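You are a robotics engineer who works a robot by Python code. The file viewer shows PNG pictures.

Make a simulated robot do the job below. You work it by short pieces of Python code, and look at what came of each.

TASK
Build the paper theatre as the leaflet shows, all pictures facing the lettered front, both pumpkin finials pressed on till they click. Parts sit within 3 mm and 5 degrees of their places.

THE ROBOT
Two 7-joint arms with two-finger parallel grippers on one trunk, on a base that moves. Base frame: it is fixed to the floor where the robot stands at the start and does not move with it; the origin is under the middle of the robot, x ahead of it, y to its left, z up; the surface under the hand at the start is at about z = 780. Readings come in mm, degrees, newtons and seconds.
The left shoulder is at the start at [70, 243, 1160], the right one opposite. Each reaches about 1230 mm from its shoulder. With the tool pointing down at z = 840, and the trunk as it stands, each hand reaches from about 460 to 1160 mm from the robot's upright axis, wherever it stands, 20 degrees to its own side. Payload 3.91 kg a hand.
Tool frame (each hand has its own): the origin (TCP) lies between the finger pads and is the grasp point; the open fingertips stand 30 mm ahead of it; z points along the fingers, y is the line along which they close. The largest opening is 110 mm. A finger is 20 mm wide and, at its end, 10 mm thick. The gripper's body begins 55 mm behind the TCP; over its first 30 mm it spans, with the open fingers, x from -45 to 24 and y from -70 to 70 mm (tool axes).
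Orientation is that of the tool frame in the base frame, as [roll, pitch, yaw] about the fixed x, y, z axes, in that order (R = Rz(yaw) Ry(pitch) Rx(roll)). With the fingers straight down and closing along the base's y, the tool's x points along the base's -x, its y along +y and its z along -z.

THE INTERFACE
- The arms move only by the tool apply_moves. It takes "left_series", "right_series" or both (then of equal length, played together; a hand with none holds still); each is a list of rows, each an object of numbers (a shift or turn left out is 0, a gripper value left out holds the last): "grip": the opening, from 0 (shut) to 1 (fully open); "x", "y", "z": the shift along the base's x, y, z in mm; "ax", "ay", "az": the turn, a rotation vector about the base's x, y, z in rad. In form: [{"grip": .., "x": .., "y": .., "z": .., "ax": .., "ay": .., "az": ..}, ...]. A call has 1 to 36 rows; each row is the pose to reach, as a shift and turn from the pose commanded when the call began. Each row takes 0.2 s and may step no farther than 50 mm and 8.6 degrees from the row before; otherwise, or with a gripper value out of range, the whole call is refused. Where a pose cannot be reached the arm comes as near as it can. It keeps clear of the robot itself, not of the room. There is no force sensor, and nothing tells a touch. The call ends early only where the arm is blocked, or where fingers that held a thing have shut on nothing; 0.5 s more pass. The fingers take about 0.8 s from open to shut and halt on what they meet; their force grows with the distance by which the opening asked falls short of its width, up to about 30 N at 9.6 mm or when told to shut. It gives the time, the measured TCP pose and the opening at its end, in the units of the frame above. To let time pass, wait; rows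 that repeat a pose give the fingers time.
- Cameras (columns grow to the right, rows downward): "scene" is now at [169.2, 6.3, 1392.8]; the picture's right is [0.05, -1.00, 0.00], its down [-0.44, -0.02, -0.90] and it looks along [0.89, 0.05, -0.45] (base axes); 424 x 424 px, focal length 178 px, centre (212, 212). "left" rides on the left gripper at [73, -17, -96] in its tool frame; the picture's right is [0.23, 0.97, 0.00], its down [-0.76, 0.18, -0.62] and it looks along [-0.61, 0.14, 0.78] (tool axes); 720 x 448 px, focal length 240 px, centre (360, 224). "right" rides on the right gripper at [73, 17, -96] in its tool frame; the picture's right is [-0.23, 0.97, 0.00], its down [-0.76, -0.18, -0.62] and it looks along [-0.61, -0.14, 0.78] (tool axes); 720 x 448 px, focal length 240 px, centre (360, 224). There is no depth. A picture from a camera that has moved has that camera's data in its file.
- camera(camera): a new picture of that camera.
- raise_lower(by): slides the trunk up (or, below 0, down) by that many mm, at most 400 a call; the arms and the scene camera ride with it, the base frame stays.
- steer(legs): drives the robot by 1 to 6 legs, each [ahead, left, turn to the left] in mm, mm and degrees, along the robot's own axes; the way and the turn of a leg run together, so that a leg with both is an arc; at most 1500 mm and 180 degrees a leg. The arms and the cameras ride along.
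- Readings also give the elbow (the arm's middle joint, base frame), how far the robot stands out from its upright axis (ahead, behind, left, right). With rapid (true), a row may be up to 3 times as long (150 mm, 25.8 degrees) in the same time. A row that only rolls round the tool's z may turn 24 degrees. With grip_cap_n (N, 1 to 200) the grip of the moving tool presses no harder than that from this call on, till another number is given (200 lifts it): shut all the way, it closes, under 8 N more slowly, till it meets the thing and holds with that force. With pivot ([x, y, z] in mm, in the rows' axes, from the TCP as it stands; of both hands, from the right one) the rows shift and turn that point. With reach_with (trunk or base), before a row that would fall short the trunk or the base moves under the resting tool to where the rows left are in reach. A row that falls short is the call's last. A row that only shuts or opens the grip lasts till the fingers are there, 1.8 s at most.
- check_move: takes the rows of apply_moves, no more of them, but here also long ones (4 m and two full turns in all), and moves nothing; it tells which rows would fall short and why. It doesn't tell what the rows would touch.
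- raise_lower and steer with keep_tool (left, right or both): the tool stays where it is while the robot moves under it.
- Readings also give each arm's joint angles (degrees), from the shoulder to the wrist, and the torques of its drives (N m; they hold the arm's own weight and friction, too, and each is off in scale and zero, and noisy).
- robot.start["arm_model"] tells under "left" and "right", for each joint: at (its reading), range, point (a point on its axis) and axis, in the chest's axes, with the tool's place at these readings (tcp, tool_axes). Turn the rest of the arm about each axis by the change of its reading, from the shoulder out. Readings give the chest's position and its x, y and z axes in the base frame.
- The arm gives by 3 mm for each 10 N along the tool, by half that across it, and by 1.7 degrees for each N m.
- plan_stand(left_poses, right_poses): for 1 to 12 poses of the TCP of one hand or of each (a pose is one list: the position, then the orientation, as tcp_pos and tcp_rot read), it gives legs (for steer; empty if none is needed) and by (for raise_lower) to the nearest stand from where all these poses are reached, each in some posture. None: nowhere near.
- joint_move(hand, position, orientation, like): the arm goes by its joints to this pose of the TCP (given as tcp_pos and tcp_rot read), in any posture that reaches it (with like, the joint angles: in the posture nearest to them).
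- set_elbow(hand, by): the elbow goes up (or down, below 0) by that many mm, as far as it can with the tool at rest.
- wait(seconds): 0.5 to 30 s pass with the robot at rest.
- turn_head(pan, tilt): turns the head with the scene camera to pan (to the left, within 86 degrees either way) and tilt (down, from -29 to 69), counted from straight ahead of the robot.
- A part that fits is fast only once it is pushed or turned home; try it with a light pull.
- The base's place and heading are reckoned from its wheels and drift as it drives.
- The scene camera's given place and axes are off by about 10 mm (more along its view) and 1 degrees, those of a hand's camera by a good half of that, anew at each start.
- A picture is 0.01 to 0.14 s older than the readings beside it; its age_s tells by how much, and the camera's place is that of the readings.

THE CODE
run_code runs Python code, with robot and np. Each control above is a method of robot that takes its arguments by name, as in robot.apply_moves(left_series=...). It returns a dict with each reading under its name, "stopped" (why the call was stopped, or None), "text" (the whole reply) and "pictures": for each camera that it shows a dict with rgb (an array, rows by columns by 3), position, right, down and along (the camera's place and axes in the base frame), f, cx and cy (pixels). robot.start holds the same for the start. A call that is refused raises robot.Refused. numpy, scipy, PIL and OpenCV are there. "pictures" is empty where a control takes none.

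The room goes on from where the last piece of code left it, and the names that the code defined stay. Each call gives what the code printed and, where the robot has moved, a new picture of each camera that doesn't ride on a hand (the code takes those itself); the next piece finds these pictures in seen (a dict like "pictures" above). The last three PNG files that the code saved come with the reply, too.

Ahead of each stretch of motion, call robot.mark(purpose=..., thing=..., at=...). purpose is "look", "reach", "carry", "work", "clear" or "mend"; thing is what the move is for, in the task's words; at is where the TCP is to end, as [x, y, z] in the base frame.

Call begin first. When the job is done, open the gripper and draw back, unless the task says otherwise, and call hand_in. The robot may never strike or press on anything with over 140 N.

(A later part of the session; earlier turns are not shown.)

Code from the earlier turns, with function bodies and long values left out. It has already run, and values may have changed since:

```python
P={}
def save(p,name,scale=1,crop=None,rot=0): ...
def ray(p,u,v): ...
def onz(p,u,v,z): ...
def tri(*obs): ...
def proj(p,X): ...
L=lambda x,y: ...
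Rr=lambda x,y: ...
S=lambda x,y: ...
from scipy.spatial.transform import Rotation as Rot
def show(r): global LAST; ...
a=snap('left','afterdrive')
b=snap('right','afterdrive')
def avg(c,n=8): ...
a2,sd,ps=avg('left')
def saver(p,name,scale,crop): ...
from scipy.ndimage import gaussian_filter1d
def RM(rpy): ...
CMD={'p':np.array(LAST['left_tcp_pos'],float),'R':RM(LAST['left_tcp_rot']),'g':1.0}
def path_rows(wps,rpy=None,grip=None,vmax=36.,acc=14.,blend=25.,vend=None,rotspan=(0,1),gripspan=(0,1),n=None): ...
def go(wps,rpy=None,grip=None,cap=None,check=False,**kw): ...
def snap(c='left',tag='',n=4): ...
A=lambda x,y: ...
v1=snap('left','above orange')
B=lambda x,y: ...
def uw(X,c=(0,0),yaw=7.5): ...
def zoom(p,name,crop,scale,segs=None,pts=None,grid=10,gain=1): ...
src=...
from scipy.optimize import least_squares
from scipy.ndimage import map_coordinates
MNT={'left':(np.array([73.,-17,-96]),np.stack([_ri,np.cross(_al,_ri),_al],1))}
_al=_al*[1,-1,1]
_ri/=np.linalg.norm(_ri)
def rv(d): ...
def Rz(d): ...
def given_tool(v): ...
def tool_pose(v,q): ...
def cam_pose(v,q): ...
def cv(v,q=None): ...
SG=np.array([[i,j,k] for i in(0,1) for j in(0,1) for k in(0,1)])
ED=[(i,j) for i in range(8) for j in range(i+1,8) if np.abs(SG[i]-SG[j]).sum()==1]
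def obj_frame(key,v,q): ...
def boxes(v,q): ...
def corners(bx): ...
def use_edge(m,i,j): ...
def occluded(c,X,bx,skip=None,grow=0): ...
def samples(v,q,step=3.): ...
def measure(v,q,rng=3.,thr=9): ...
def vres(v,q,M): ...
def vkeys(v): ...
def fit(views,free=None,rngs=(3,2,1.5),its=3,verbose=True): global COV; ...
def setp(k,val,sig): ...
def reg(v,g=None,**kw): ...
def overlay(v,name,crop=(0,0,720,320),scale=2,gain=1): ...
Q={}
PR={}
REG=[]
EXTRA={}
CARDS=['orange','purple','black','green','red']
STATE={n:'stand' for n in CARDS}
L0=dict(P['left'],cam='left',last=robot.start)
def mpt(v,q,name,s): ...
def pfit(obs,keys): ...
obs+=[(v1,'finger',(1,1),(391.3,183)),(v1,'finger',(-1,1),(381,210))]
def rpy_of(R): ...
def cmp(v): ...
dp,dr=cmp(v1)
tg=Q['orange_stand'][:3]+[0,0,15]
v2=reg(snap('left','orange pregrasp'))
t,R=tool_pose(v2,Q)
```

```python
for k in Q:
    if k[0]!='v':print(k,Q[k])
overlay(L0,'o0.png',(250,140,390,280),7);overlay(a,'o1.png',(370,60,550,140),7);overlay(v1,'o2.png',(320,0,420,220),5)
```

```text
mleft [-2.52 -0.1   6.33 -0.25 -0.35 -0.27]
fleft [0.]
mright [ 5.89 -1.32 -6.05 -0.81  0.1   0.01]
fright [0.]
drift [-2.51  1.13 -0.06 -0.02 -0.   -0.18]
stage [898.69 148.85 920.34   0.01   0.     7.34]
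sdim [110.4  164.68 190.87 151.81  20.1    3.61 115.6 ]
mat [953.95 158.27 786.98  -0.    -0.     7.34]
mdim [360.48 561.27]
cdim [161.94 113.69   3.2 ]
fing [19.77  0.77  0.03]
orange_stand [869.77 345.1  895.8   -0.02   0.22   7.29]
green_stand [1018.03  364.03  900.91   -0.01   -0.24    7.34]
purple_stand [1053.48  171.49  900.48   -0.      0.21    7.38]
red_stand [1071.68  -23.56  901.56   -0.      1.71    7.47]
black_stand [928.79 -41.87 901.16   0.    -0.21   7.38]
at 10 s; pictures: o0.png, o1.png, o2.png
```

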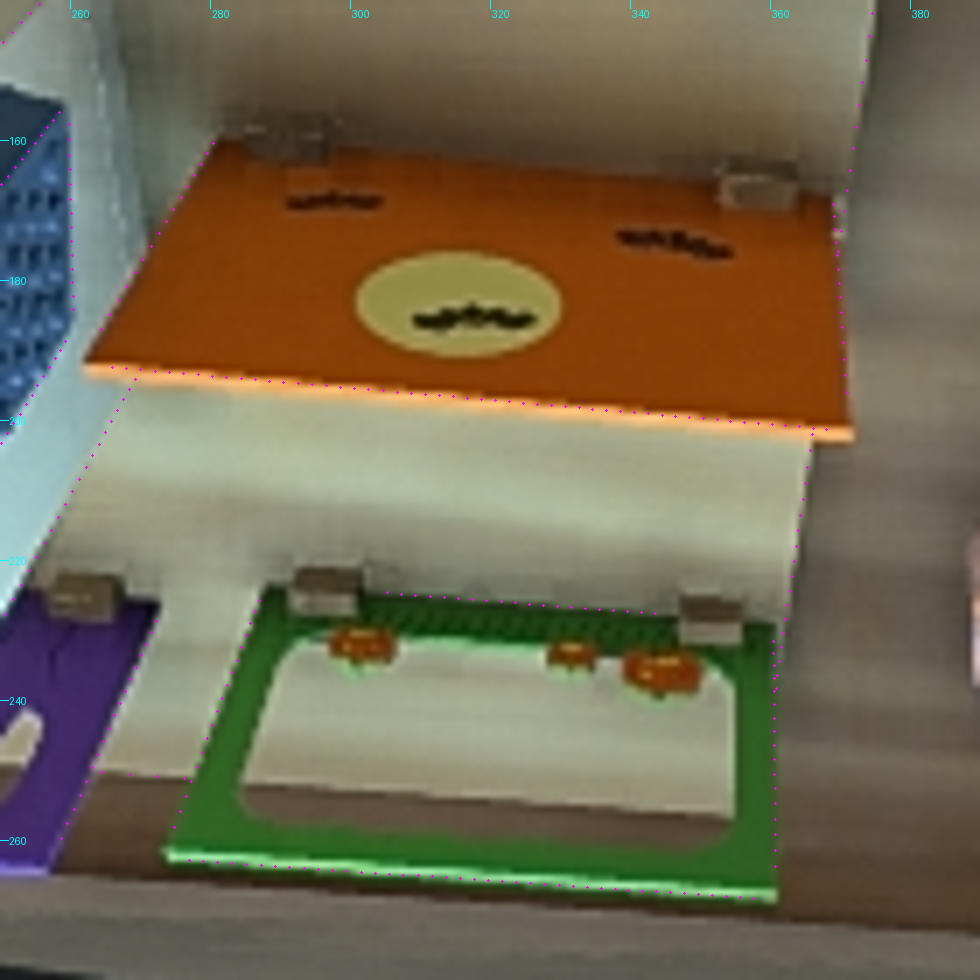

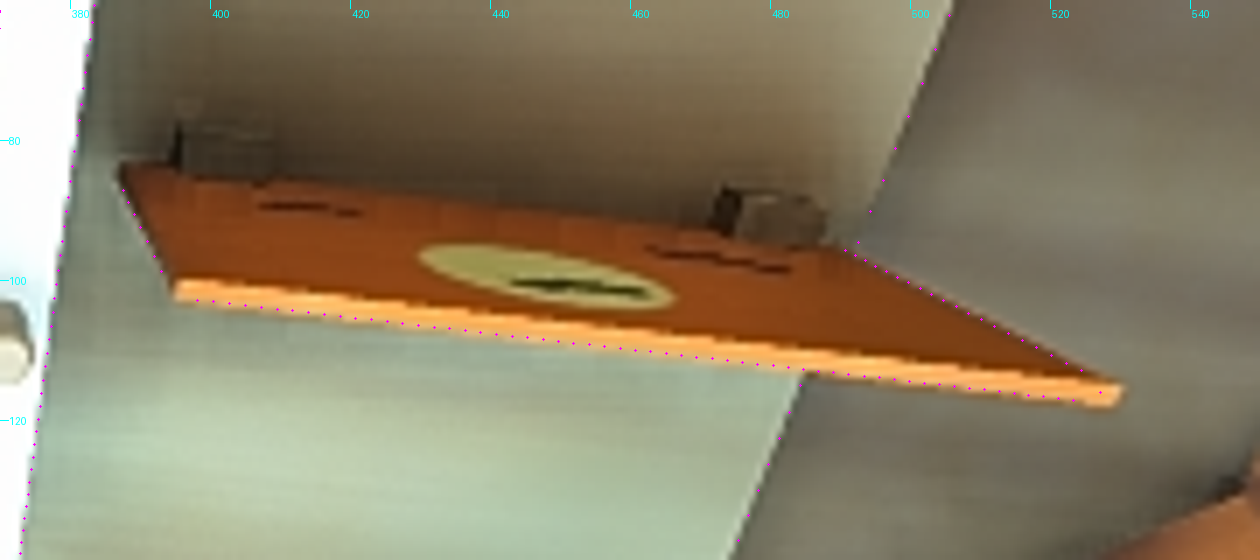

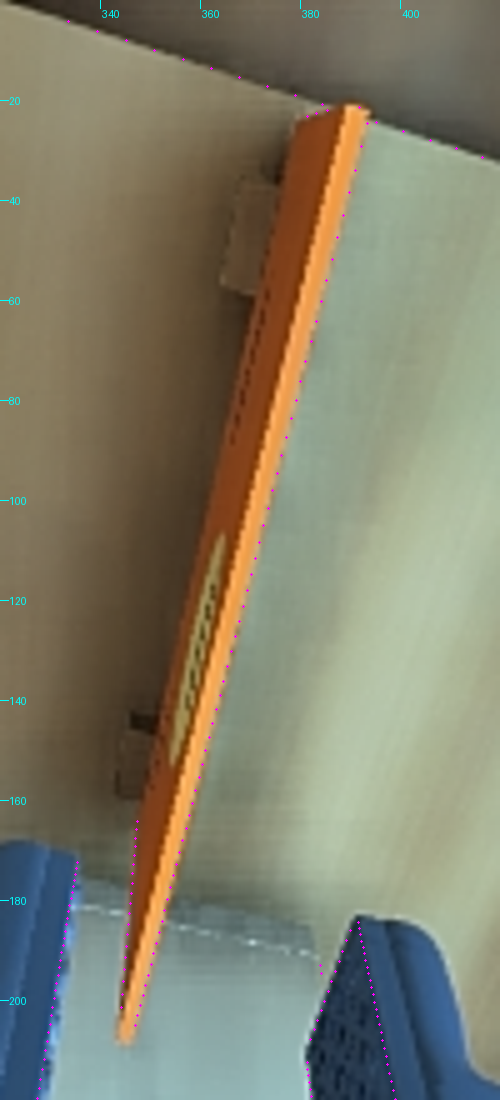

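```python
src=src.replace("if b[5]=='card' and all(vis):continue","if b[5]=='card' and all(vis) and ax!=1:continue")
src=src.replace("ok=~occluded(c,X,bx)&","ok=~occluded(c,X,bx,skip=lambda k,n:n=='mat')&")
src=src.replace("    return e[:3],Rz(e[5])@rv([e[3],e[4],0])\ndef boxes","""    if key.endswith('_stand') and key.split('_')[0] in CARDS: return e[:3]+[0,0,q['mat'][2]+q['cdim'][1]],Rz(e[5])@rv([e[3],e[4],0])
    if key.endswith('_slot'):
        o,R=obj_frame('stage',v,q);return o+R@(e[:3]+[0,0,q['cdim'][1]-q['sdim'][6] if key.split('_')[0] in CARDS else 0]),R@Rz(e[5])@rv([e[3],e[4],0])
    return e[:3],Rz(e[5])@rv([e[3],e[4],0])
def boxes""")
src=src.replace("sc=np.where(pk,np.sqrt(g)*","sc=np.where(pk,np.sqrt(np.minimum(g,40))*")
exec(src)
for n in CARDS:
    e=Q[n+'_stand'].copy();e[2]=0;setp(n+'_stand',[e[0],e[1],0,0,0,7.35],[15,15,.1,.05,1.5,2]);Q[n+'_stand']=e
fit(REG,rngs=(1.5,1.2,1.2))
t,R=tool_pose(v2,Q);print('card top in tool',(obj_frame('orange_stand',v2,Q)[0]-t)@R);cmp(v1);cmp(v2)
```

```text
med res [(0, 1019, 0.13), (1, 1308, 0.13), (2, 652, 0.09), (3, 702, 0.11), (4, 573, 0.1)]
mleft [-2.47 -0.15  6.28 -0.27 -0.36 -0.28] +- [0.32 0.22 0.8  0.07 0.08 0.1 ]
fleft [0.] +- [0.01]
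mright [ 5.92 -1.28 -6.31 -0.8   0.09  0.02] +- [0.47 0.42 1.09 0.13 0.15 0.14]
fright [0.] +- [0.01]
drift [-2.46  0.95 -0.1  -0.02 -0.01 -0.13] +- [1.08 0.93 0.56 0.08 0.09 0.14]
stage [898.69 148.81 920.43   0.     0.     7.36] +- [0.42 0.39 0.88 0.02 0.02 0.09]
sdim [110.35 164.61 190.8  151.47  20.09   3.63 115.47] +- [0.21 0.35 0.35 0.29 0.06 0.13 0.36]
mat [953.7  158.48 787.44  -0.    -0.     7.34] +- [0.64 0.49 1.01 0.02 0.02 0.12]
mdim [360.01 560.91] +- [0.97 0.92]
cdim [161.87 113.6    3.21] +- [0.29 0.44 0.09]
fing [19.8   0.78  0.06] +- [0.28 0.17 0.49]
orange_stand [869.11 344.82  -0.    -0.    -0.08   7.39] +- [0.41 0.42 0.1  0.05 0.11 0.11]
green_stand [1017.79  364.11   -0.     -0.01   -0.3     7.38] +- [0.55 0.49 0.1  0.05 0.2  0.16]
purple_stand [1052.9   171.41    0.     -0.     -0.26    7.36] +- [0.56 0.48 0.1  0.05 0.21 0.18]
red_stand [1071.9   -23.26    0.01   -0.      1.7     7.38] +- [0.69 0.79 0.1  0.05 0.26 0.3 ]
black_stand [928.97 -41.75   0.     0.    -0.17   7.42] +- [0.56 0.55 0.1  0.05 0.15 0.13]
v0 [-0.01 -0.06 -0.08 -0.03 -0.01  0.  ] +- [0.6  0.6  0.51 0.09 0.09 0.12]
v1 [-0.18 -0.12 -0.37 -0.03 -0.03 -0.06] +- [0.39 0.43 0.38 0.08 0.08 0.07]
v2 [ 0.37 -0.06  0.38 -0.02 -0.05  0.07] +- [0.4  0.41 0.38 0.08 0.09 0.07]
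v3 [-0.03 -0.28  0.12  0.03  0.   -0.01] +- [0.58 0.57 0.57 0.11 0.12 0.12]
v4 [-0.16  0.5  -0.13  0.06  0.02  0.01] +- [0.39 0.41 0.4  0.09 0.08 0.08]
card top in tool [ 0.25  0.12 15.85]
2 above orange fit-cmd [-0.75 -0.22  2.65] [0.12 0.04 0.2 ] | cam-cmd [-1.13 -0.16  2.27] [0.17 0.02 0.13] | read-cmd [-0.6 -0.9  1.2] [0.1 0.  0.2]
4 orange pregrasp fit-cmd [-0.87 -0.3   2.97] [-0.09  0.09  0.03] | cam-cmd [-0.72 -0.79  3.1 ] [-0.11  0.15  0.02] | read-cmd [-2.07 -1.28  1.57] [-0.1  0.1  0.1]
at 10 s; pictures: none, as the robot has not moved
```

```python
OFF=np.array([-0.8,-0.3,2.8])
def SP(u,w,z): 
    e=Q['stage'];return np.r_[e[:2]+(Rz(e[5])@[u,w,0])[:2],z]
def toS(X):
    e=Q['stage'];return (np.array(X)-[e[0],e[1],0])@Rz(e[5])
def grip(g,cap=None):
    r=robot.apply_moves(left_series=[{'grip':g}],**({'grip_cap_n':cap} if cap else {}));CMD['g']=g;show(r);return r
r=grip(0,cap=20)
if 0.3<r['left_grip_width']<5:
    robot.mark(purpose='carry',thing='orange moon picture',at=SP(40,0,934).round(1).tolist())
    s0=toS(CMD['p']+OFF)
    r=go([CMD['p']+[0,0,35],SP(40,s0[1],1069)-OFF,SP(40.2,0,1060)-OFF],blend=[15,20])
    STATE['orange']='hand';setp('orange_hand',[0,.25,-15.85,0,0,0],[.5,1,.7,.5,.7,.7])
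    v3=reg(snap('left','orange over slot'));w3=reg(snap('right','orange over slot'))
    overlay(v3,'o.png',(220,0,520,320),4);overlay(w3,'o2.png',(500,0,720,300),3)
```

```text
{'stopped': None, 'clock': 11.9, 'left_tcp_pos': [868.5, 343.5, 917.6], 'left_tcp_rot': [-179.8, -0.2, 97.2], 'left_grip_width': 1.9, 'left_joint angles': [69.6, 71.4, -70.3, 107.1, 83.6, -92.0, -48.1], 'left_joint torques': [30.0, 13.57, 15.01, -0.5, -0.12, -0.7, 0.12], 'left_elbow': [430.4, 595.6, 1099.1], 'chest position': [169.9, -147.7, 1159.2]}
{'stopped': None, 'clock': 15.0, 'left_tcp_pos': [937.7, 153.1, 1060.5], 'left_tcp_rot': [-179.8, -0.1, 97.2], 'left_grip_width': 2.0, 'left_joint angles': [85.3, 52.5, -72.5, 103.0, 89.9, -104.0, -32.6], 'left_joint torques': [41.69, 2.84, 15.85, -1.45, -0.02, -0.5, 0.13], 'left_elbow': [587.9, 501.3, 1136.2], 'chest position': [171.3, -148.4, 1155.5]}
rows 13 cmd [ 939.36  154.26 1057.2 ] err [-1.66 -1.16  3.3 ]
orange over slot cam in tool [ 74.07 -16.4  -96.71]
orange over slot cam in tool [ 73.93  18.11 -94.73]
at 15 s; pictures: scene, o.png, o2.png
```

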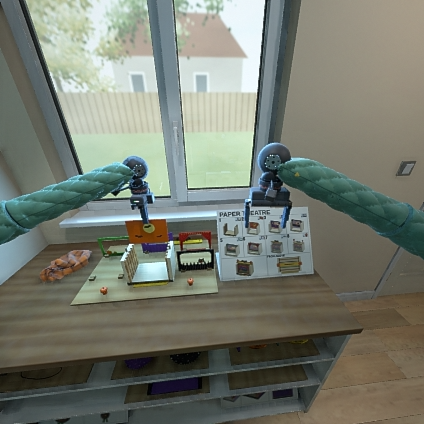

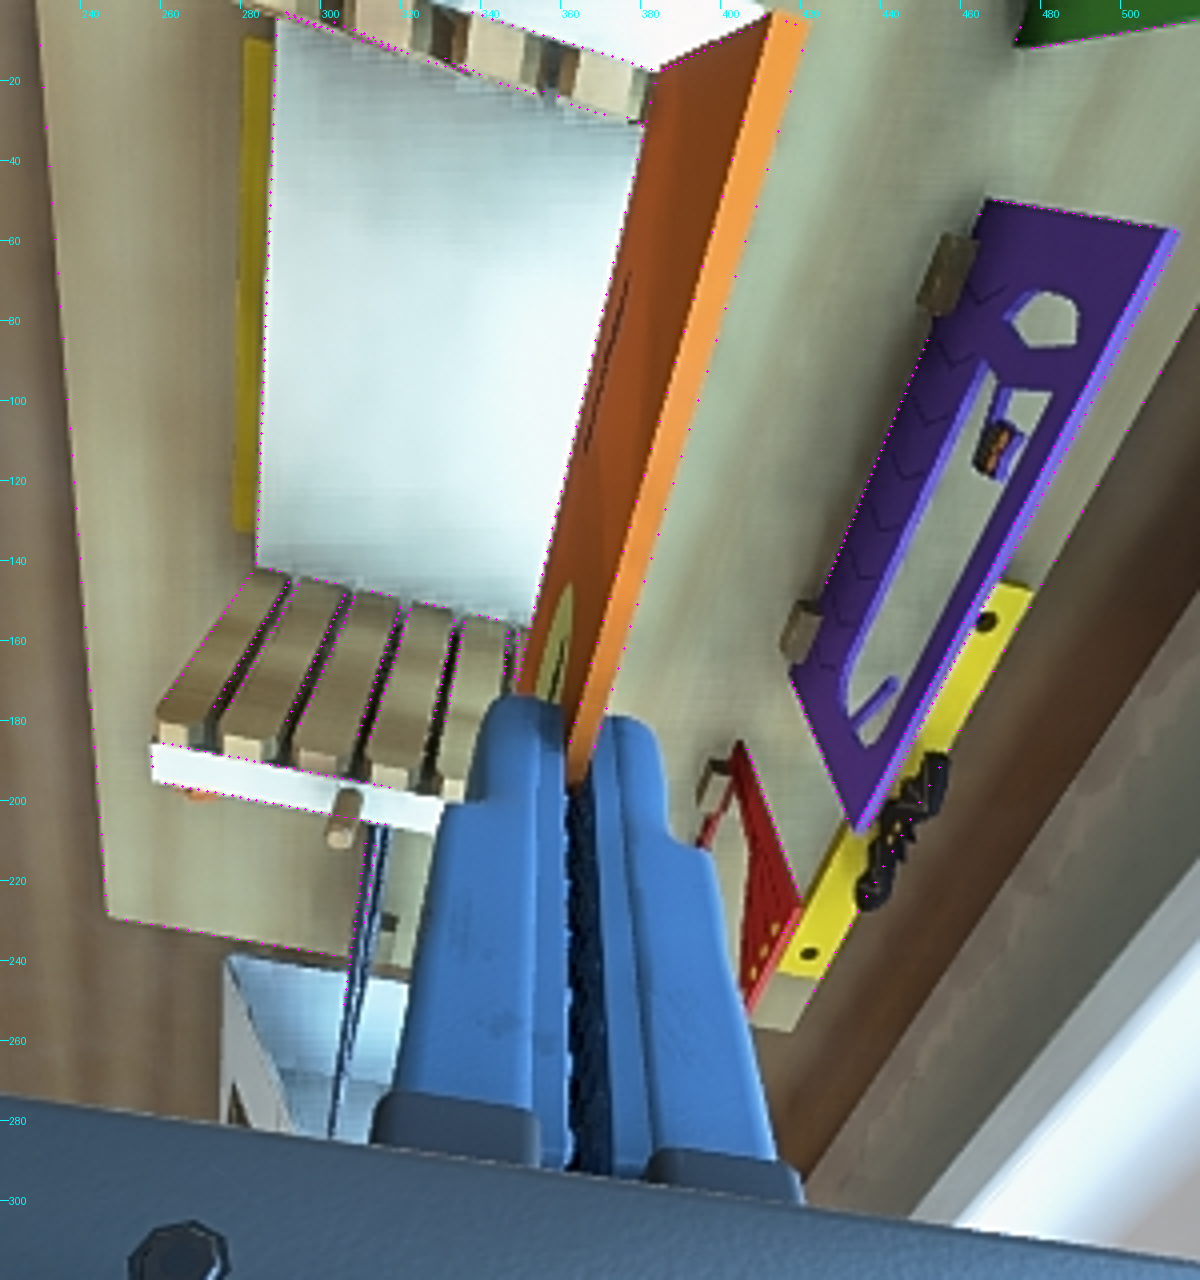

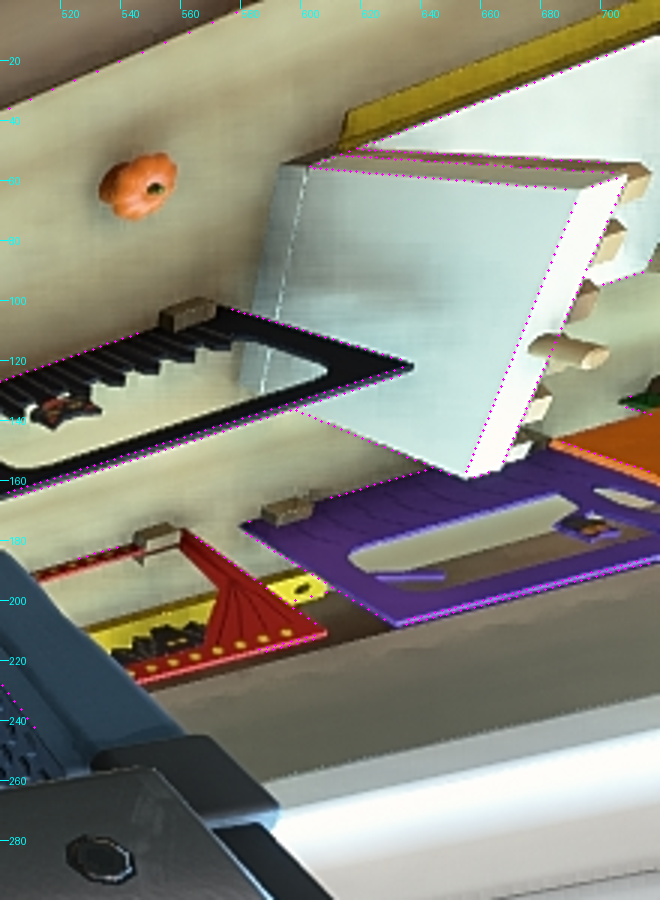

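```python
src=src.replace("t,R=tool_pose(v,q);F=R@","t,R=tool_pose(v.get('partner',v),q);F=R@")
src=src.replace("'fing','bdim']+","'fing','bdim','v%d'%v.get('partner',v)['id']]+")
exec(src)
w3['partner']=v3
def card_in_stage(v,n):
    out=[]
    for s_ in[(0,1,-1),(0,-1,-1),(0,1,0),(0,-1,0)]:
        X=toS(mpt(v,Q,n,s_));out.append(X);print(s_,X)
    return np.array(out)
fit(REG,rngs=(1.5,1.2,1.2),verbose=['mleft','stage','sdim','cdim','orange_hand','purple_stand','mat','v5','v6'])
cmp(v3);card_in_stage(v3,'orange');print('tool',toS(tool_pose(v3,Q)[0]))
overlay(v3,'o.png',(320,0,430,70),12);overlay(w3,'o2.png',(640,100,720,170),12)
```

```text
med res [(0, 1017, 0.13), (1, 1307, 0.13), (2, 651, 0.11), (3, 704, 0.12), (4, 573, 0.1), (5, 722, 0.12), (6, 719, 0.11)]
mleft [-2.4  -0.2   6.15 -0.28 -0.37 -0.28] +- [0.29 0.2  0.63 0.07 0.07 0.09]
stage [898.55 148.82 920.63   0.     0.     7.34] +- [0.35 0.32 0.7  0.02 0.02 0.07]
sdim [110.19 164.61 190.72 150.9   20.08   3.66 115.18] +- [0.17 0.26 0.29 0.22 0.05 0.11 0.3 ]
mat [953.63 158.69 787.75   0.    -0.     7.34] +- [0.52 0.41 0.86 0.02 0.02 0.1 ]
cdim [161.94 113.4    3.16] +- [0.23 0.36 0.07]
purple_stand [1052.9   171.69    0.     -0.     -0.16    7.39] +- [0.43 0.39 0.1  0.05 0.16 0.13]
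orange_hand [  0.02   0.66 -15.92   0.24  -0.1    0.1 ] +- [0.18 0.29 0.58 0.16 0.13 0.14]
v5 [ 0.18  0.1  -0.18 -0.   -0.    0.02] +- [0.36 0.35 0.34 0.08 0.08 0.07]
v6 [-0.01 -0.13  0.06  0.01 -0.   -0.01] +- [0.47 0.48 0.49 0.09 0.09 0.09]
5 orange over slot fit-cmd [-1.   -0.05  3.93] [ 0.17 -0.03 -0.02] | cam-cmd [-1.18 -0.16  4.11] [ 0.17 -0.03 -0.04] | read-cmd [-1.66 -1.16  3.3 ] [ 0.2 -0.1  0. ]
(0, 1, -1) [ 40.1   82.43 932.19]
(0, -1, -1) [ 39.94 -79.51 931.44]
(0, 1, 0) [  40.22   81.9  1045.59]
(0, -1, 0) [  40.06  -80.04 1044.84]
tool [  40.17    0.26 1061.13]
at 15 s; pictures: o.png, o2.png
```

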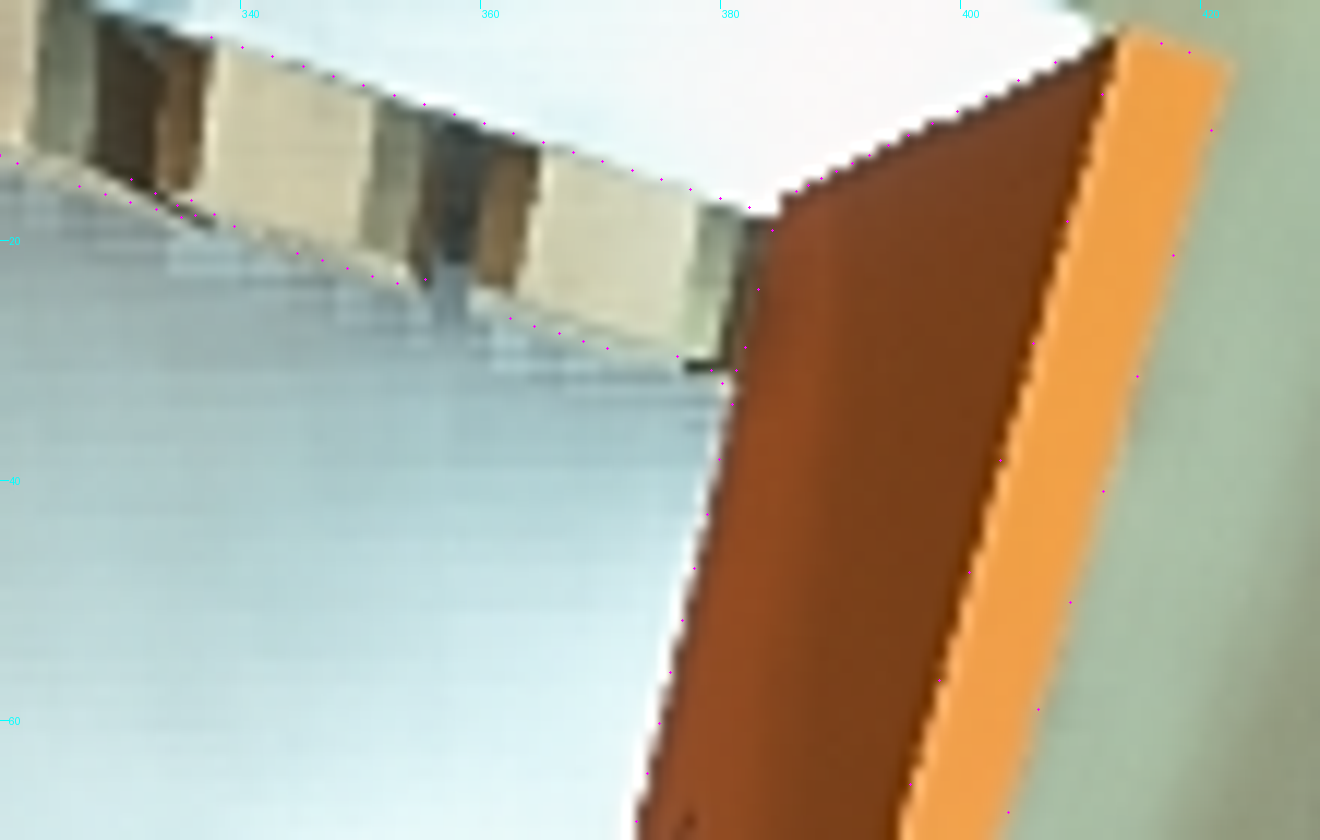

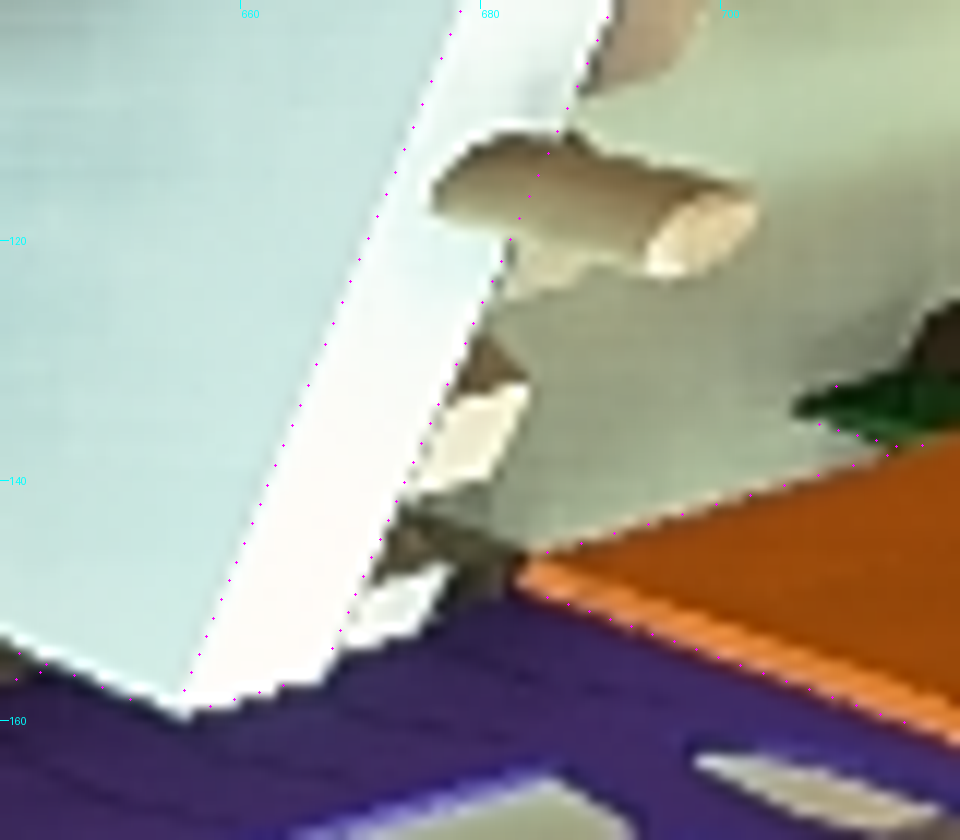

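```python
def dS(u,w,z): return Rz(Q['stage'][5])@np.array([u,w,z],float)
p0=CMD['p'].copy()
r=go([p0+dS(.1,-1.35,-3),p0+dS(.1,-1.35,-28)],vmax=7,acc=5,blend=1)
v4=reg(snap('left','orange entering'));w4=reg(snap('right','orange entering'),partner=v4)
fit([v4,w4],free=['v%d'%v4['id'],'v%d'%w4['id'],'orange_hand'],rngs=(2,1.2))
cmp(v4);card_in_stage(v4,'orange')
overlay(v4,'o.png',(220,0,520,320),3);overlay(w4,'o2.png',(600,40,720,200),6)
```

```text
{'stopped': None, 'clock': 16.6, 'left_tcp_pos': [936.6, 152.4, 1031.4], 'left_tcp_rot': [-179.8, -0.1, 97.2], 'left_grip_width': 2.0, 'left_joint angles': [83.2, 52.7, -73.0, 103.5, 88.3, -102.2, -32.6], 'left_joint torques': [41.74, 3.21, 15.85, -1.53, 0.1, -0.66, 0.06], 'left_elbow': [585.2, 504.3, 1125.0], 'chest position': [171.1, -148.5, 1155.5]}
rows 6 cmd [ 939.63  152.93 1029.2 ] err [-3.03 -0.53  2.2 ]
orange entering cam in tool [ 73.61 -17.57 -96.51]
orange entering cam in tool [ 73.93  18.11 -94.83]
med res [(7, 623, 0.36), (8, 716, 0.12)]
orange_hand [ -0.17   0.57 -15.39   0.36  -0.13   0.02] +- [0.15 0.1  0.62 0.17 0.11 0.11]
v7 [ 0.15 -0.25  0.43 -0.08 -0.   -0.21] +- [0.26 0.2  0.21 0.06 0.07 0.04]
v8 [-0.03 -0.26 -0.02  0.02  0.01 -0.02] +- [0.35 0.36 0.39 0.05 0.06 0.05]
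7 orange entering fit-cmd [-3.46 -0.35  3.23] [ 0.16  0.03 -0.24] | cam-cmd [-3.61 -0.1   2.8 ] [ 0.15 -0.05 -0.03] | read-cmd [-3.03 -0.53  2.2 ] [ 0.2 -0.1  0. ]
(0, 1, -1) [ 38.04  81.11 904.1 ]
(0, -1, -1) [ 37.03 -80.83 903.19]
(0, 1, 0) [  38.09   80.47 1017.5 ]
(0, -1, 0) [  37.08  -81.47 1016.59]
at 17 s; pictures: scene, o.png, o2.png
```

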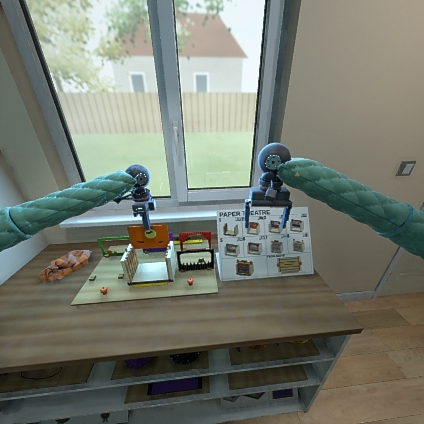

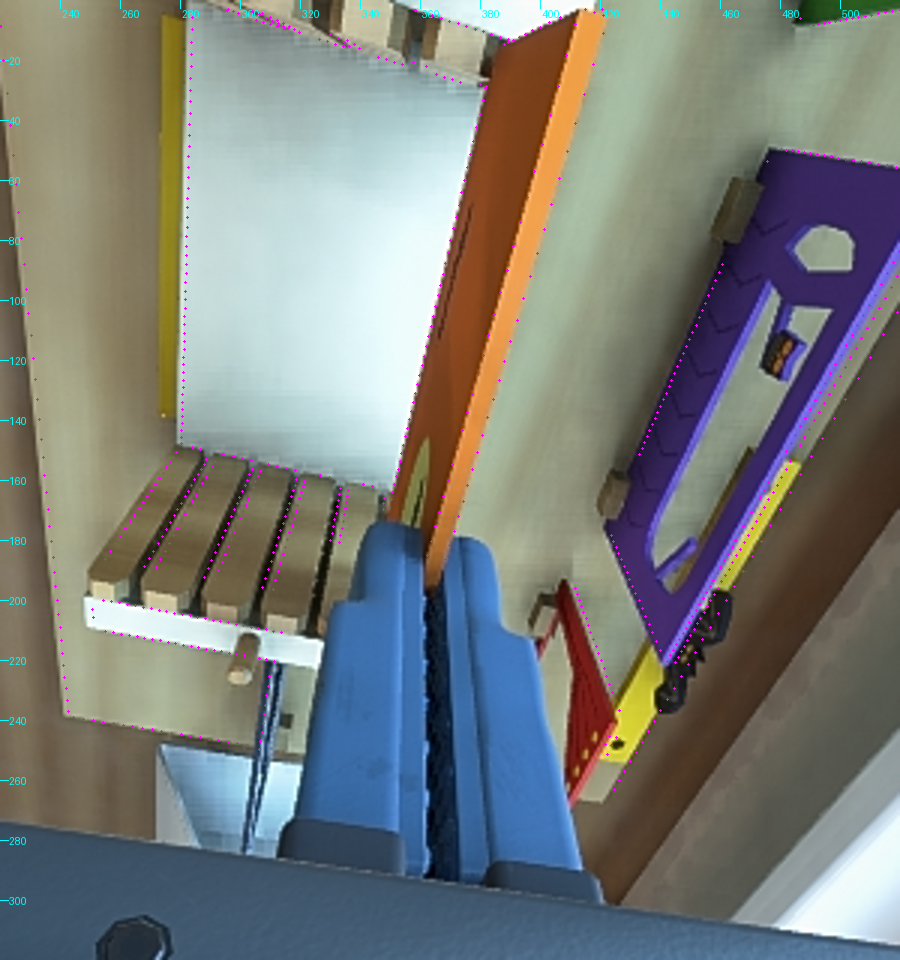

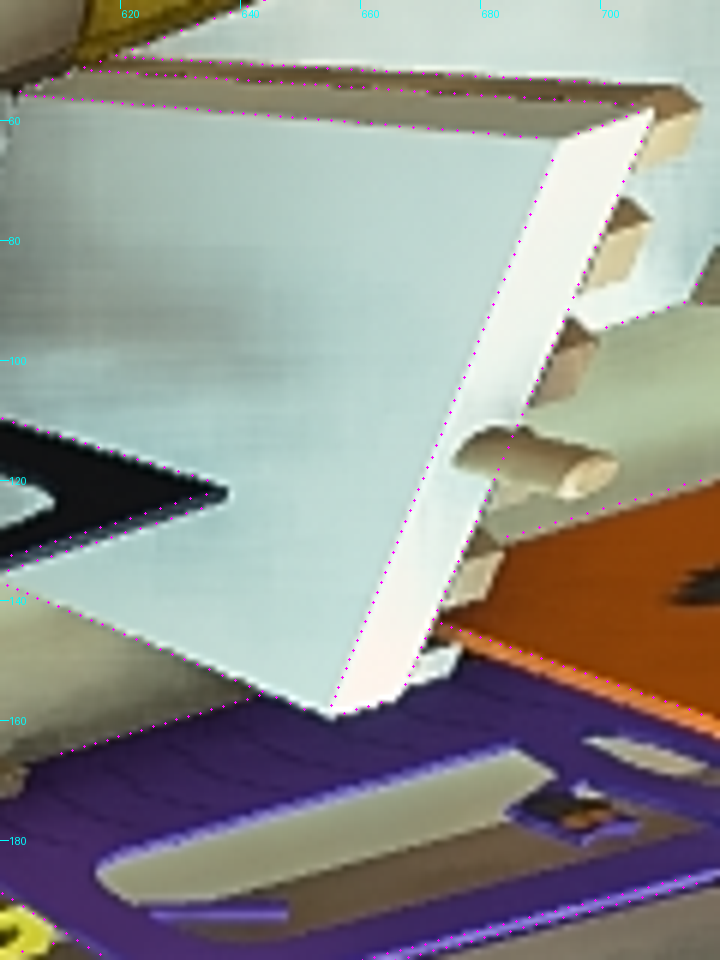

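```python
def score(v):
    M=measure(v,Q,1.5);r=vres(v,Q,M);return float(np.sum(np.exp(-.5*(r/.35)**2)))
def locate(v,extra=()):
    k='v%d'%v['id'];PR[k]=(np.zeros(6),np.array([1.3,1.3,1.,.12,.12,.12]))
    starts=[np.zeros(6)]
    if v['cam']=='left':
        d=v['cmd'][0]+OFF-given_tool(v)[0];starts.append(np.r_[d,0,0,0]);PR[k][0][:3]=d*.5;PR[k][1][:3]=.7
    else: starts.append(np.r_[tool_pose(b,Q)[0]-given_tool(v)[0],0,0,0])
    best=None
    for s_ in starts:
        Q[k]=s_.copy();fit([v],free=[k],rngs=(2.5,1.5),verbose=False);sc=score(v)
        if best is None or sc>best[0]:best=(sc,Q[k].copy())
    Q[k]=best[1];return v
Q['orange_hand']=np.array([0.02,0.66,-15.92,0.24,-0.1,0.1])
for v in(v1,v2,v3,v4,w3,w4):locate(v)
fit(REG,rngs=(1.5,1.2),verbose=['mleft','stage','sdim','cdim','orange_hand','purple_stand','mat'])
for v in(v1,v2,v3,v4):cmp(v)
c4=card_in_stage(v4,'orange');print('floor',Q['stage'][2]-Q['sdim'][6])
```

```text
med res [(0, 1014, 0.13), (1, 1307, 0.13), (2, 651, 0.11), (3, 704, 0.12), (4, 573, 0.1), (5, 722, 0.11), (6, 720, 0.11), (7, 729, 0.1), (8, 717, 0.1)]
mleft [-2.35 -0.19  6.03 -0.28 -0.37 -0.28] +- [0.28 0.19 0.6  0.06 0.06 0.08]
stage [898.41 148.84 920.51   0.     0.     7.33] +- [0.34 0.32 0.67 0.02 0.02 0.07]
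sdim [110.16 164.73 190.75 150.74  20.08   3.67 115.12] +- [0.17 0.25 0.28 0.21 0.04 0.1  0.27]
mat [953.5  158.82 787.6    0.    -0.     7.34] +- [0.48 0.41 0.83 0.02 0.02 0.09]
cdim [162.04 113.34   3.15] +- [0.23 0.34 0.06]
purple_stand [1052.87  171.84   -0.     -0.     -0.11    7.37] +- [0.42 0.39 0.1  0.05 0.13 0.11]
orange_hand [  0.03   0.67 -15.95   0.26  -0.08   0.11] +- [0.15 0.28 0.56 0.13 0.1  0.12]
2 above orange fit-cmd [-0.82 -0.06  2.76] [0.17 0.02 0.18] | cam-cmd [-1.13 -0.16  2.27] [0.17 0.02 0.13] | read-cmd [-0.6 -0.9  1.2] [0.1 0.  0.2]
4 orange pregrasp fit-cmd [-1.02 -0.12  2.81] [-0.08  0.08  0.02] | cam-cmd [-0.72 -0.79  3.1 ] [-0.11  0.15  0.02] | read-cmd [-2.07 -1.28  1.57] [-0.1  0.1  0.1]
5 orange over slot fit-cmd [-1.07  0.02  3.74] [ 0.17 -0.02 -0.01] | cam-cmd [-1.18 -0.16  4.11] [ 0.17 -0.03 -0.04] | read-cmd [-1.66 -1.16  3.3 ] [ 0.2 -0.1  0. ]
7 orange entering fit-cmd [-1.43 -0.25  2.85] [ 0.15 -0.02 -0.03] | cam-cmd [-3.61 -0.1   2.8 ] [ 0.15 -0.05 -0.03] | read-cmd [-3.03 -0.53  2.2 ] [ 0.2 -0.1  0. ]
(0, 1, -1) [ 39.89  81.   903.16]
(0, -1, -1) [ 39.74 -81.04 902.35]
(0, 1, 0) [  40.02   80.44 1016.5 ]
(0, -1, 0) [  39.87  -81.6  1015.7 ]
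floor 805.3865374960137
at 17 s; pictures: none, as the robot has not moved
```

```python
OFF=np.array([-1.1,-0.15,2.8])
r=go([CMD['p']+dS(.3,.2,-96.8)],vmax=20,acc=9)
v5=locate(reg(snap('left','orange down')));fit([v5],free=['v%d'%v5['id']],rngs=(1.2,),verbose=())
cmp(v5);c5=card_in_stage(v5,'orange')
def card_top(n): return obj_frame(n+'_stand',v1,Q)[0]
def to_card(n,prev,k,zc=968,w_open=.12):
    robot.mark(purpose='clear',thing=prev+' picture',at=(CMD['p']+[0,0,33]).round(1).tolist())
    grip(w_open)
    STATE[prev]='slot';setp(prev+'_slot',[20.08*k,0,0,0,0,0],[1,2,3,.5,.5,.5])
    tg=card_top(n)+[0,0,15.5]
    robot.mark(purpose='reach',thing=n+' picture',at=tg.round(1).tolist())
    p0=CMD['p'].copy()
    r=go([np.r_[p0[:2],zc+8],np.r_[(tg-OFF)[:2],zc+8],tg-OFF],grip=.22,gripspan=(.3,1),blend=20,vmax=34)
    v=locate(reg(snap('left',n+' pregrasp')));w=locate(reg(snap('right',n+' pregrasp')))
    fit([v,w],free=['v%d'%v['id'],'v%d'%w['id'],prev+'_slot'],rngs=(1.5,1.2),verbose=[prev+'_slot']);cmp(v)
    t,R=tool_pose(v,Q);print('card top in tool',(card_top(n)-t)@R)
    overlay(v,'o.png',(120,0,600,320),3);overlay(w,'o2.png',(600,40,720,200),5)
    return v
if abs(c5[:2,2].mean()-805.4)<2 and not r['stopped']:
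    v6=to_card('purple','orange',2,w_open=.22)
```

```text
{'stopped': None, 'clock': 18.3, 'left_tcp_pos': [938.0, 153.0, 934.4], 'left_tcp_rot': [-179.8, -0.1, 97.3], 'left_grip_width': 2.0, 'left_joint angles': [76.9, 53.3, -75.5, 103.9, 83.0, -95.6, -33.4], 'left_joint torques': [41.36, 5.96, 16.24, 0.29, 0.03, -0.6, 0.1], 'left_elbow': [574.7, 504.1, 1092.0], 'chest position': [171.9, -147.2, 1159.1]}
rows 7 cmd [939.9  153.17 932.4 ] err [-1.9  -0.17  2.  ]
orange down cam in tool [ 72.38 -16.29 -96.22]
9 orange down fit-cmd [-1.14  0.34  2.89] [ 0.27 -0.06 -0.04] | cam-cmd [-1.05 -0.8   2.31] [ 0.15 -0.04  0.09] | read-cmd [-1.9  -0.17  2.  ] [ 0.2 -0.1  0.1]
(0, 1, -1) [ 40.3   81.82 806.45]
(0, -1, -1) [ 40.12 -80.22 805.55]
(0, 1, 0) [ 40.67  81.19 919.79]
(0, -1, 0) [ 40.49 -80.85 918.89]
{'stopped': None, 'clock': 18.9, 'left_tcp_pos': [938.0, 152.9, 934.6], 'left_tcp_rot': [-179.7, -0.1, 97.2], 'left_grip_width': 23.9, 'left_joint angles': [77.0, 53.3, -75.5, 103.8, 83.1, -95.6, -33.4], 'left_joint torques': [41.51, 5.74, 16.03, 0.03, 0.03, -0.59, 0.14], 'left_elbow': [576.5, 504.4, 1091.4], 'chest position': [171.8, -147.2, 1159.1]}
{'stopped': None, 'clock': 21.1, 'left_tcp_pos': [1052.6, 170.7, 916.4], 'left_tcp_rot': [-179.9, 0.1, 97.4], 'left_grip_width': 23.9, 'left_joint angles': [77.5, 45.4, -75.6, 85.3, 80.5, -94.2, -44.2], 'left_joint torques': [47.98, 6.05, 15.73, 1.01, -0.05, -0.46, 0.14], 'left_elbow': [628.4, 454.3, 1080.8], 'chest position': [170.8, -147.5, 1159.4]}
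rows 9 cmd [1053.97  171.99  913.64] err [-1.37 -1.29  2.76]
purple pregrasp cam in tool [ 73.86 -16.57 -96.5 ]
purple pregrasp cam in tool [ 73.93  18.11 -94.73]
med res [(10, 636, 0.11), (11, 729, 0.13)]
orange_slot [39.69 -0.    0.35 -0.01 -0.    0.03] +- [0.28 2.   0.27 0.2  0.14 0.18]
10 purple pregrasp fit-cmd [-1.07  0.02  2.6 ] [0.01 0.13 0.04] | cam-cmd [-1.1  -0.55  3.37] [-0.01  0.16  0.01] | read-cmd [-1.37 -1.29  2.76] [0.1 0.1 0.2]
card top in tool [-0.13 -0.04 15.3 ]
at 21 s; pictures: scene, o.png, o2.png
```

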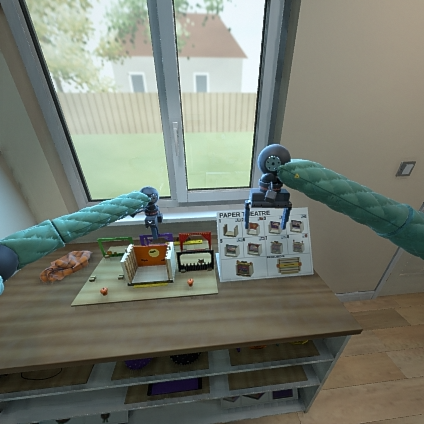

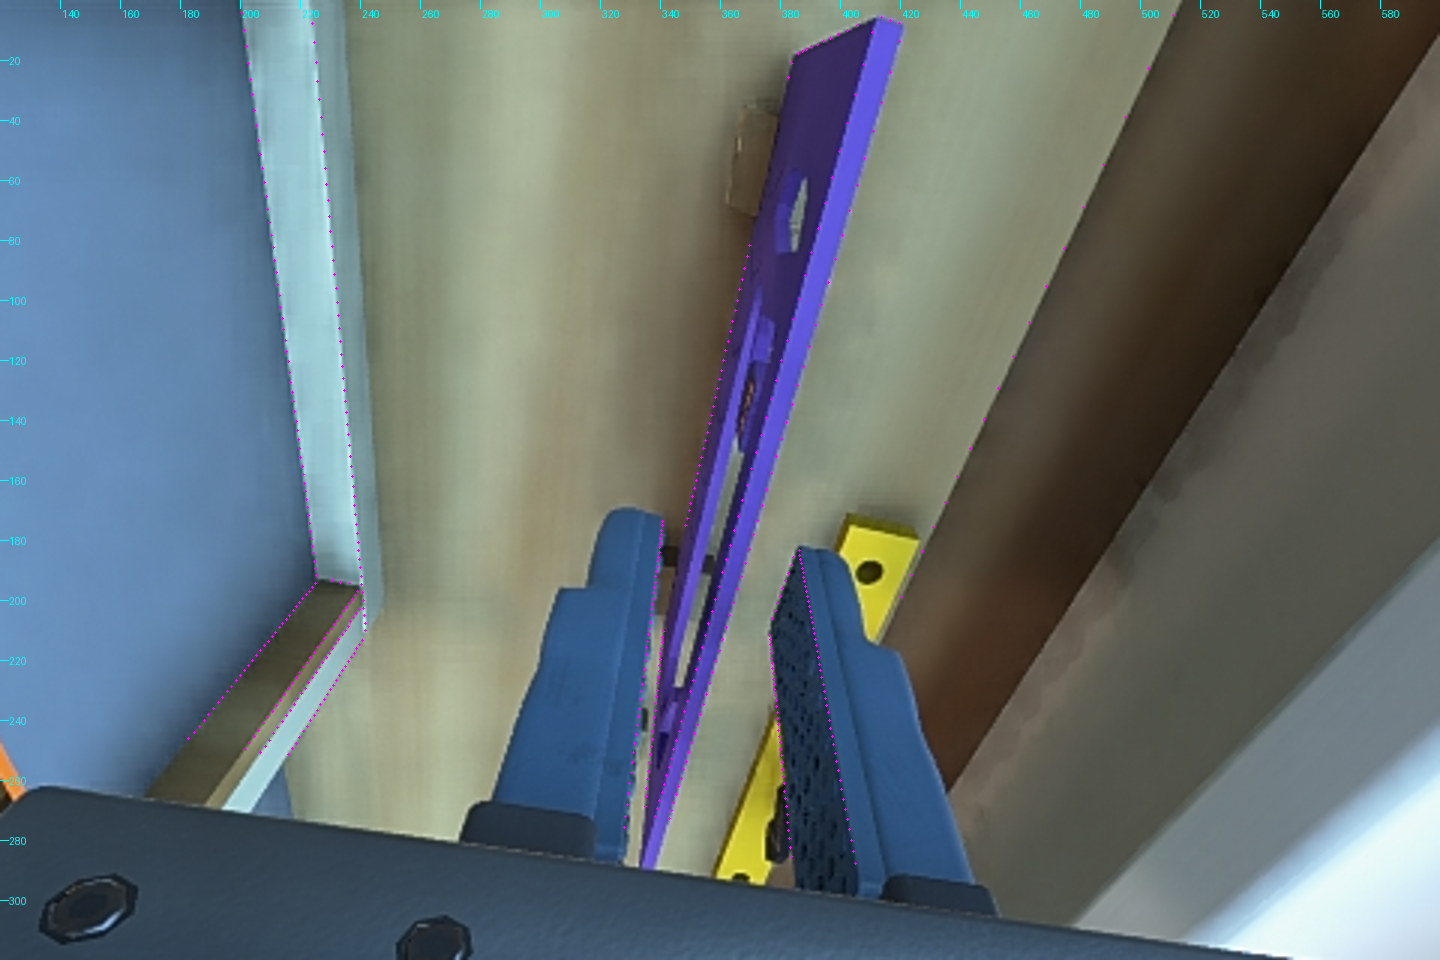

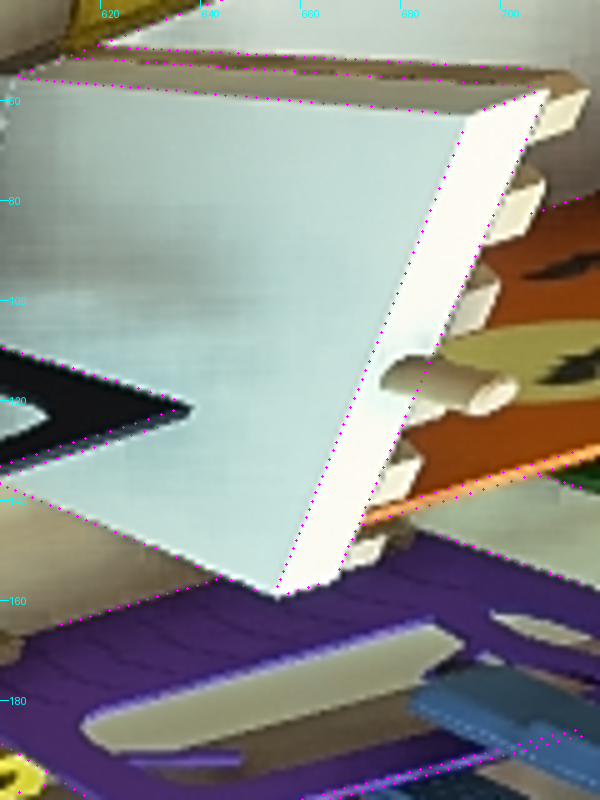

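```python
def carry(n,k,via,blend=20):
    r=grip(0)
    assert 0.3<r['left_grip_width']<5
    robot.mark(purpose='carry',thing=n+' picture',at=SP(20.08*k,0,935).round(1).tolist())
    r=go([CMD['p']+[0,0,40]]+[SP(*x)-OFF for x in via]+[SP(20.08*k,-.6,1058)-OFF],blend=[15]+[blend]*len(via))
    STATE[n]='hand';setp(n+'_hand',[0,.3,-15.5,0.1,0,0],[.5,1,.7,.5,.7,.7])
    return inspect(n,'over slot')
def inspect(n,tag):
    v=locate(reg(snap('left',n+' '+tag)));w=locate(reg(snap('right',n+' '+tag),partner=v))
    fit([v,w],free=['v%d'%v['id'],'v%d'%w['id'],n+'_hand'],rngs=(2,1.5,1.2),verbose=[n+'_hand']);cmp(v)
    c=card_in_stage(v,n)
    overlay(v,'o.png',(220,0,520,320),3);overlay(w,'o2.png',(600,40,720,200),5)
    return v,c
v7,c=carry('purple',1,[(85,0,1066),(28,-.6,1066)])
```

```text
{'stopped': None, 'clock': 23.2, 'left_tcp_pos': [1052.9, 172.5, 916.0], 'left_tcp_rot': [-179.7, -0.2, 97.3], 'left_grip_width': 2.3, 'left_joint angles': [77.6, 45.3, -75.6, 85.2, 80.5, -94.6, -44.2], 'left_joint torques': [48.78, 5.48, 15.72, 1.17, -0.06, -0.57, 0.14], 'left_elbow': [629.4, 452.9, 1083.4], 'chest position': [170.8, -147.4, 1159.4]}
{'stopped': None, 'clock': 25.4, 'left_tcp_pos': [917.6, 150.9, 1057.4], 'left_tcp_rot': [-179.9, -0.1, 97.3], 'left_grip_width': 2.3, 'left_joint angles': [84.8, 53.7, -72.1, 106.0, 90.3, -103.9, -30.8], 'left_joint torques': [40.68, 2.03, 15.86, -1.46, 0.1, -0.51, 0.16], 'left_elbow': [576.5, 507.2, 1136.7], 'chest position': [171.3, -147.8, 1154.6]}
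rows 9 cmd [ 919.5   150.95 1055.2 ] err [-1.9  -0.05  2.2 ]
purple over slot cam in tool [ 72.57 -16.8  -97.04]
purple over slot cam in tool [ 73.93  18.11 -94.73]
med res [(12, 533, 0.11), (13, 658, 0.12)]
purple_hand [  0.02   0.06 -15.84   0.15  -0.05   0.01] +- [0.15 0.09 0.47 0.15 0.11 0.11]
12 purple over slot fit-cmd [-1.06  0.66  3.26] [ 0.03 -0.06  0.03] | cam-cmd [-1.44 -0.66  3.45] [0.01 0.04 0.13] | read-cmd [-1.9  -0.05  2.2 ] [ 0.1 -0.1  0.1]
(0, 1, -1) [ 20.39  81.71 929.58]
(0, -1, -1) [ 20.14 -80.33 928.98]
(0, 1, 0) [  20.36   81.29 1042.92]
(0, -1, 0) [  20.11  -80.75 1042.33]
at 25 s; pictures: scene, o.png, o2.png
```

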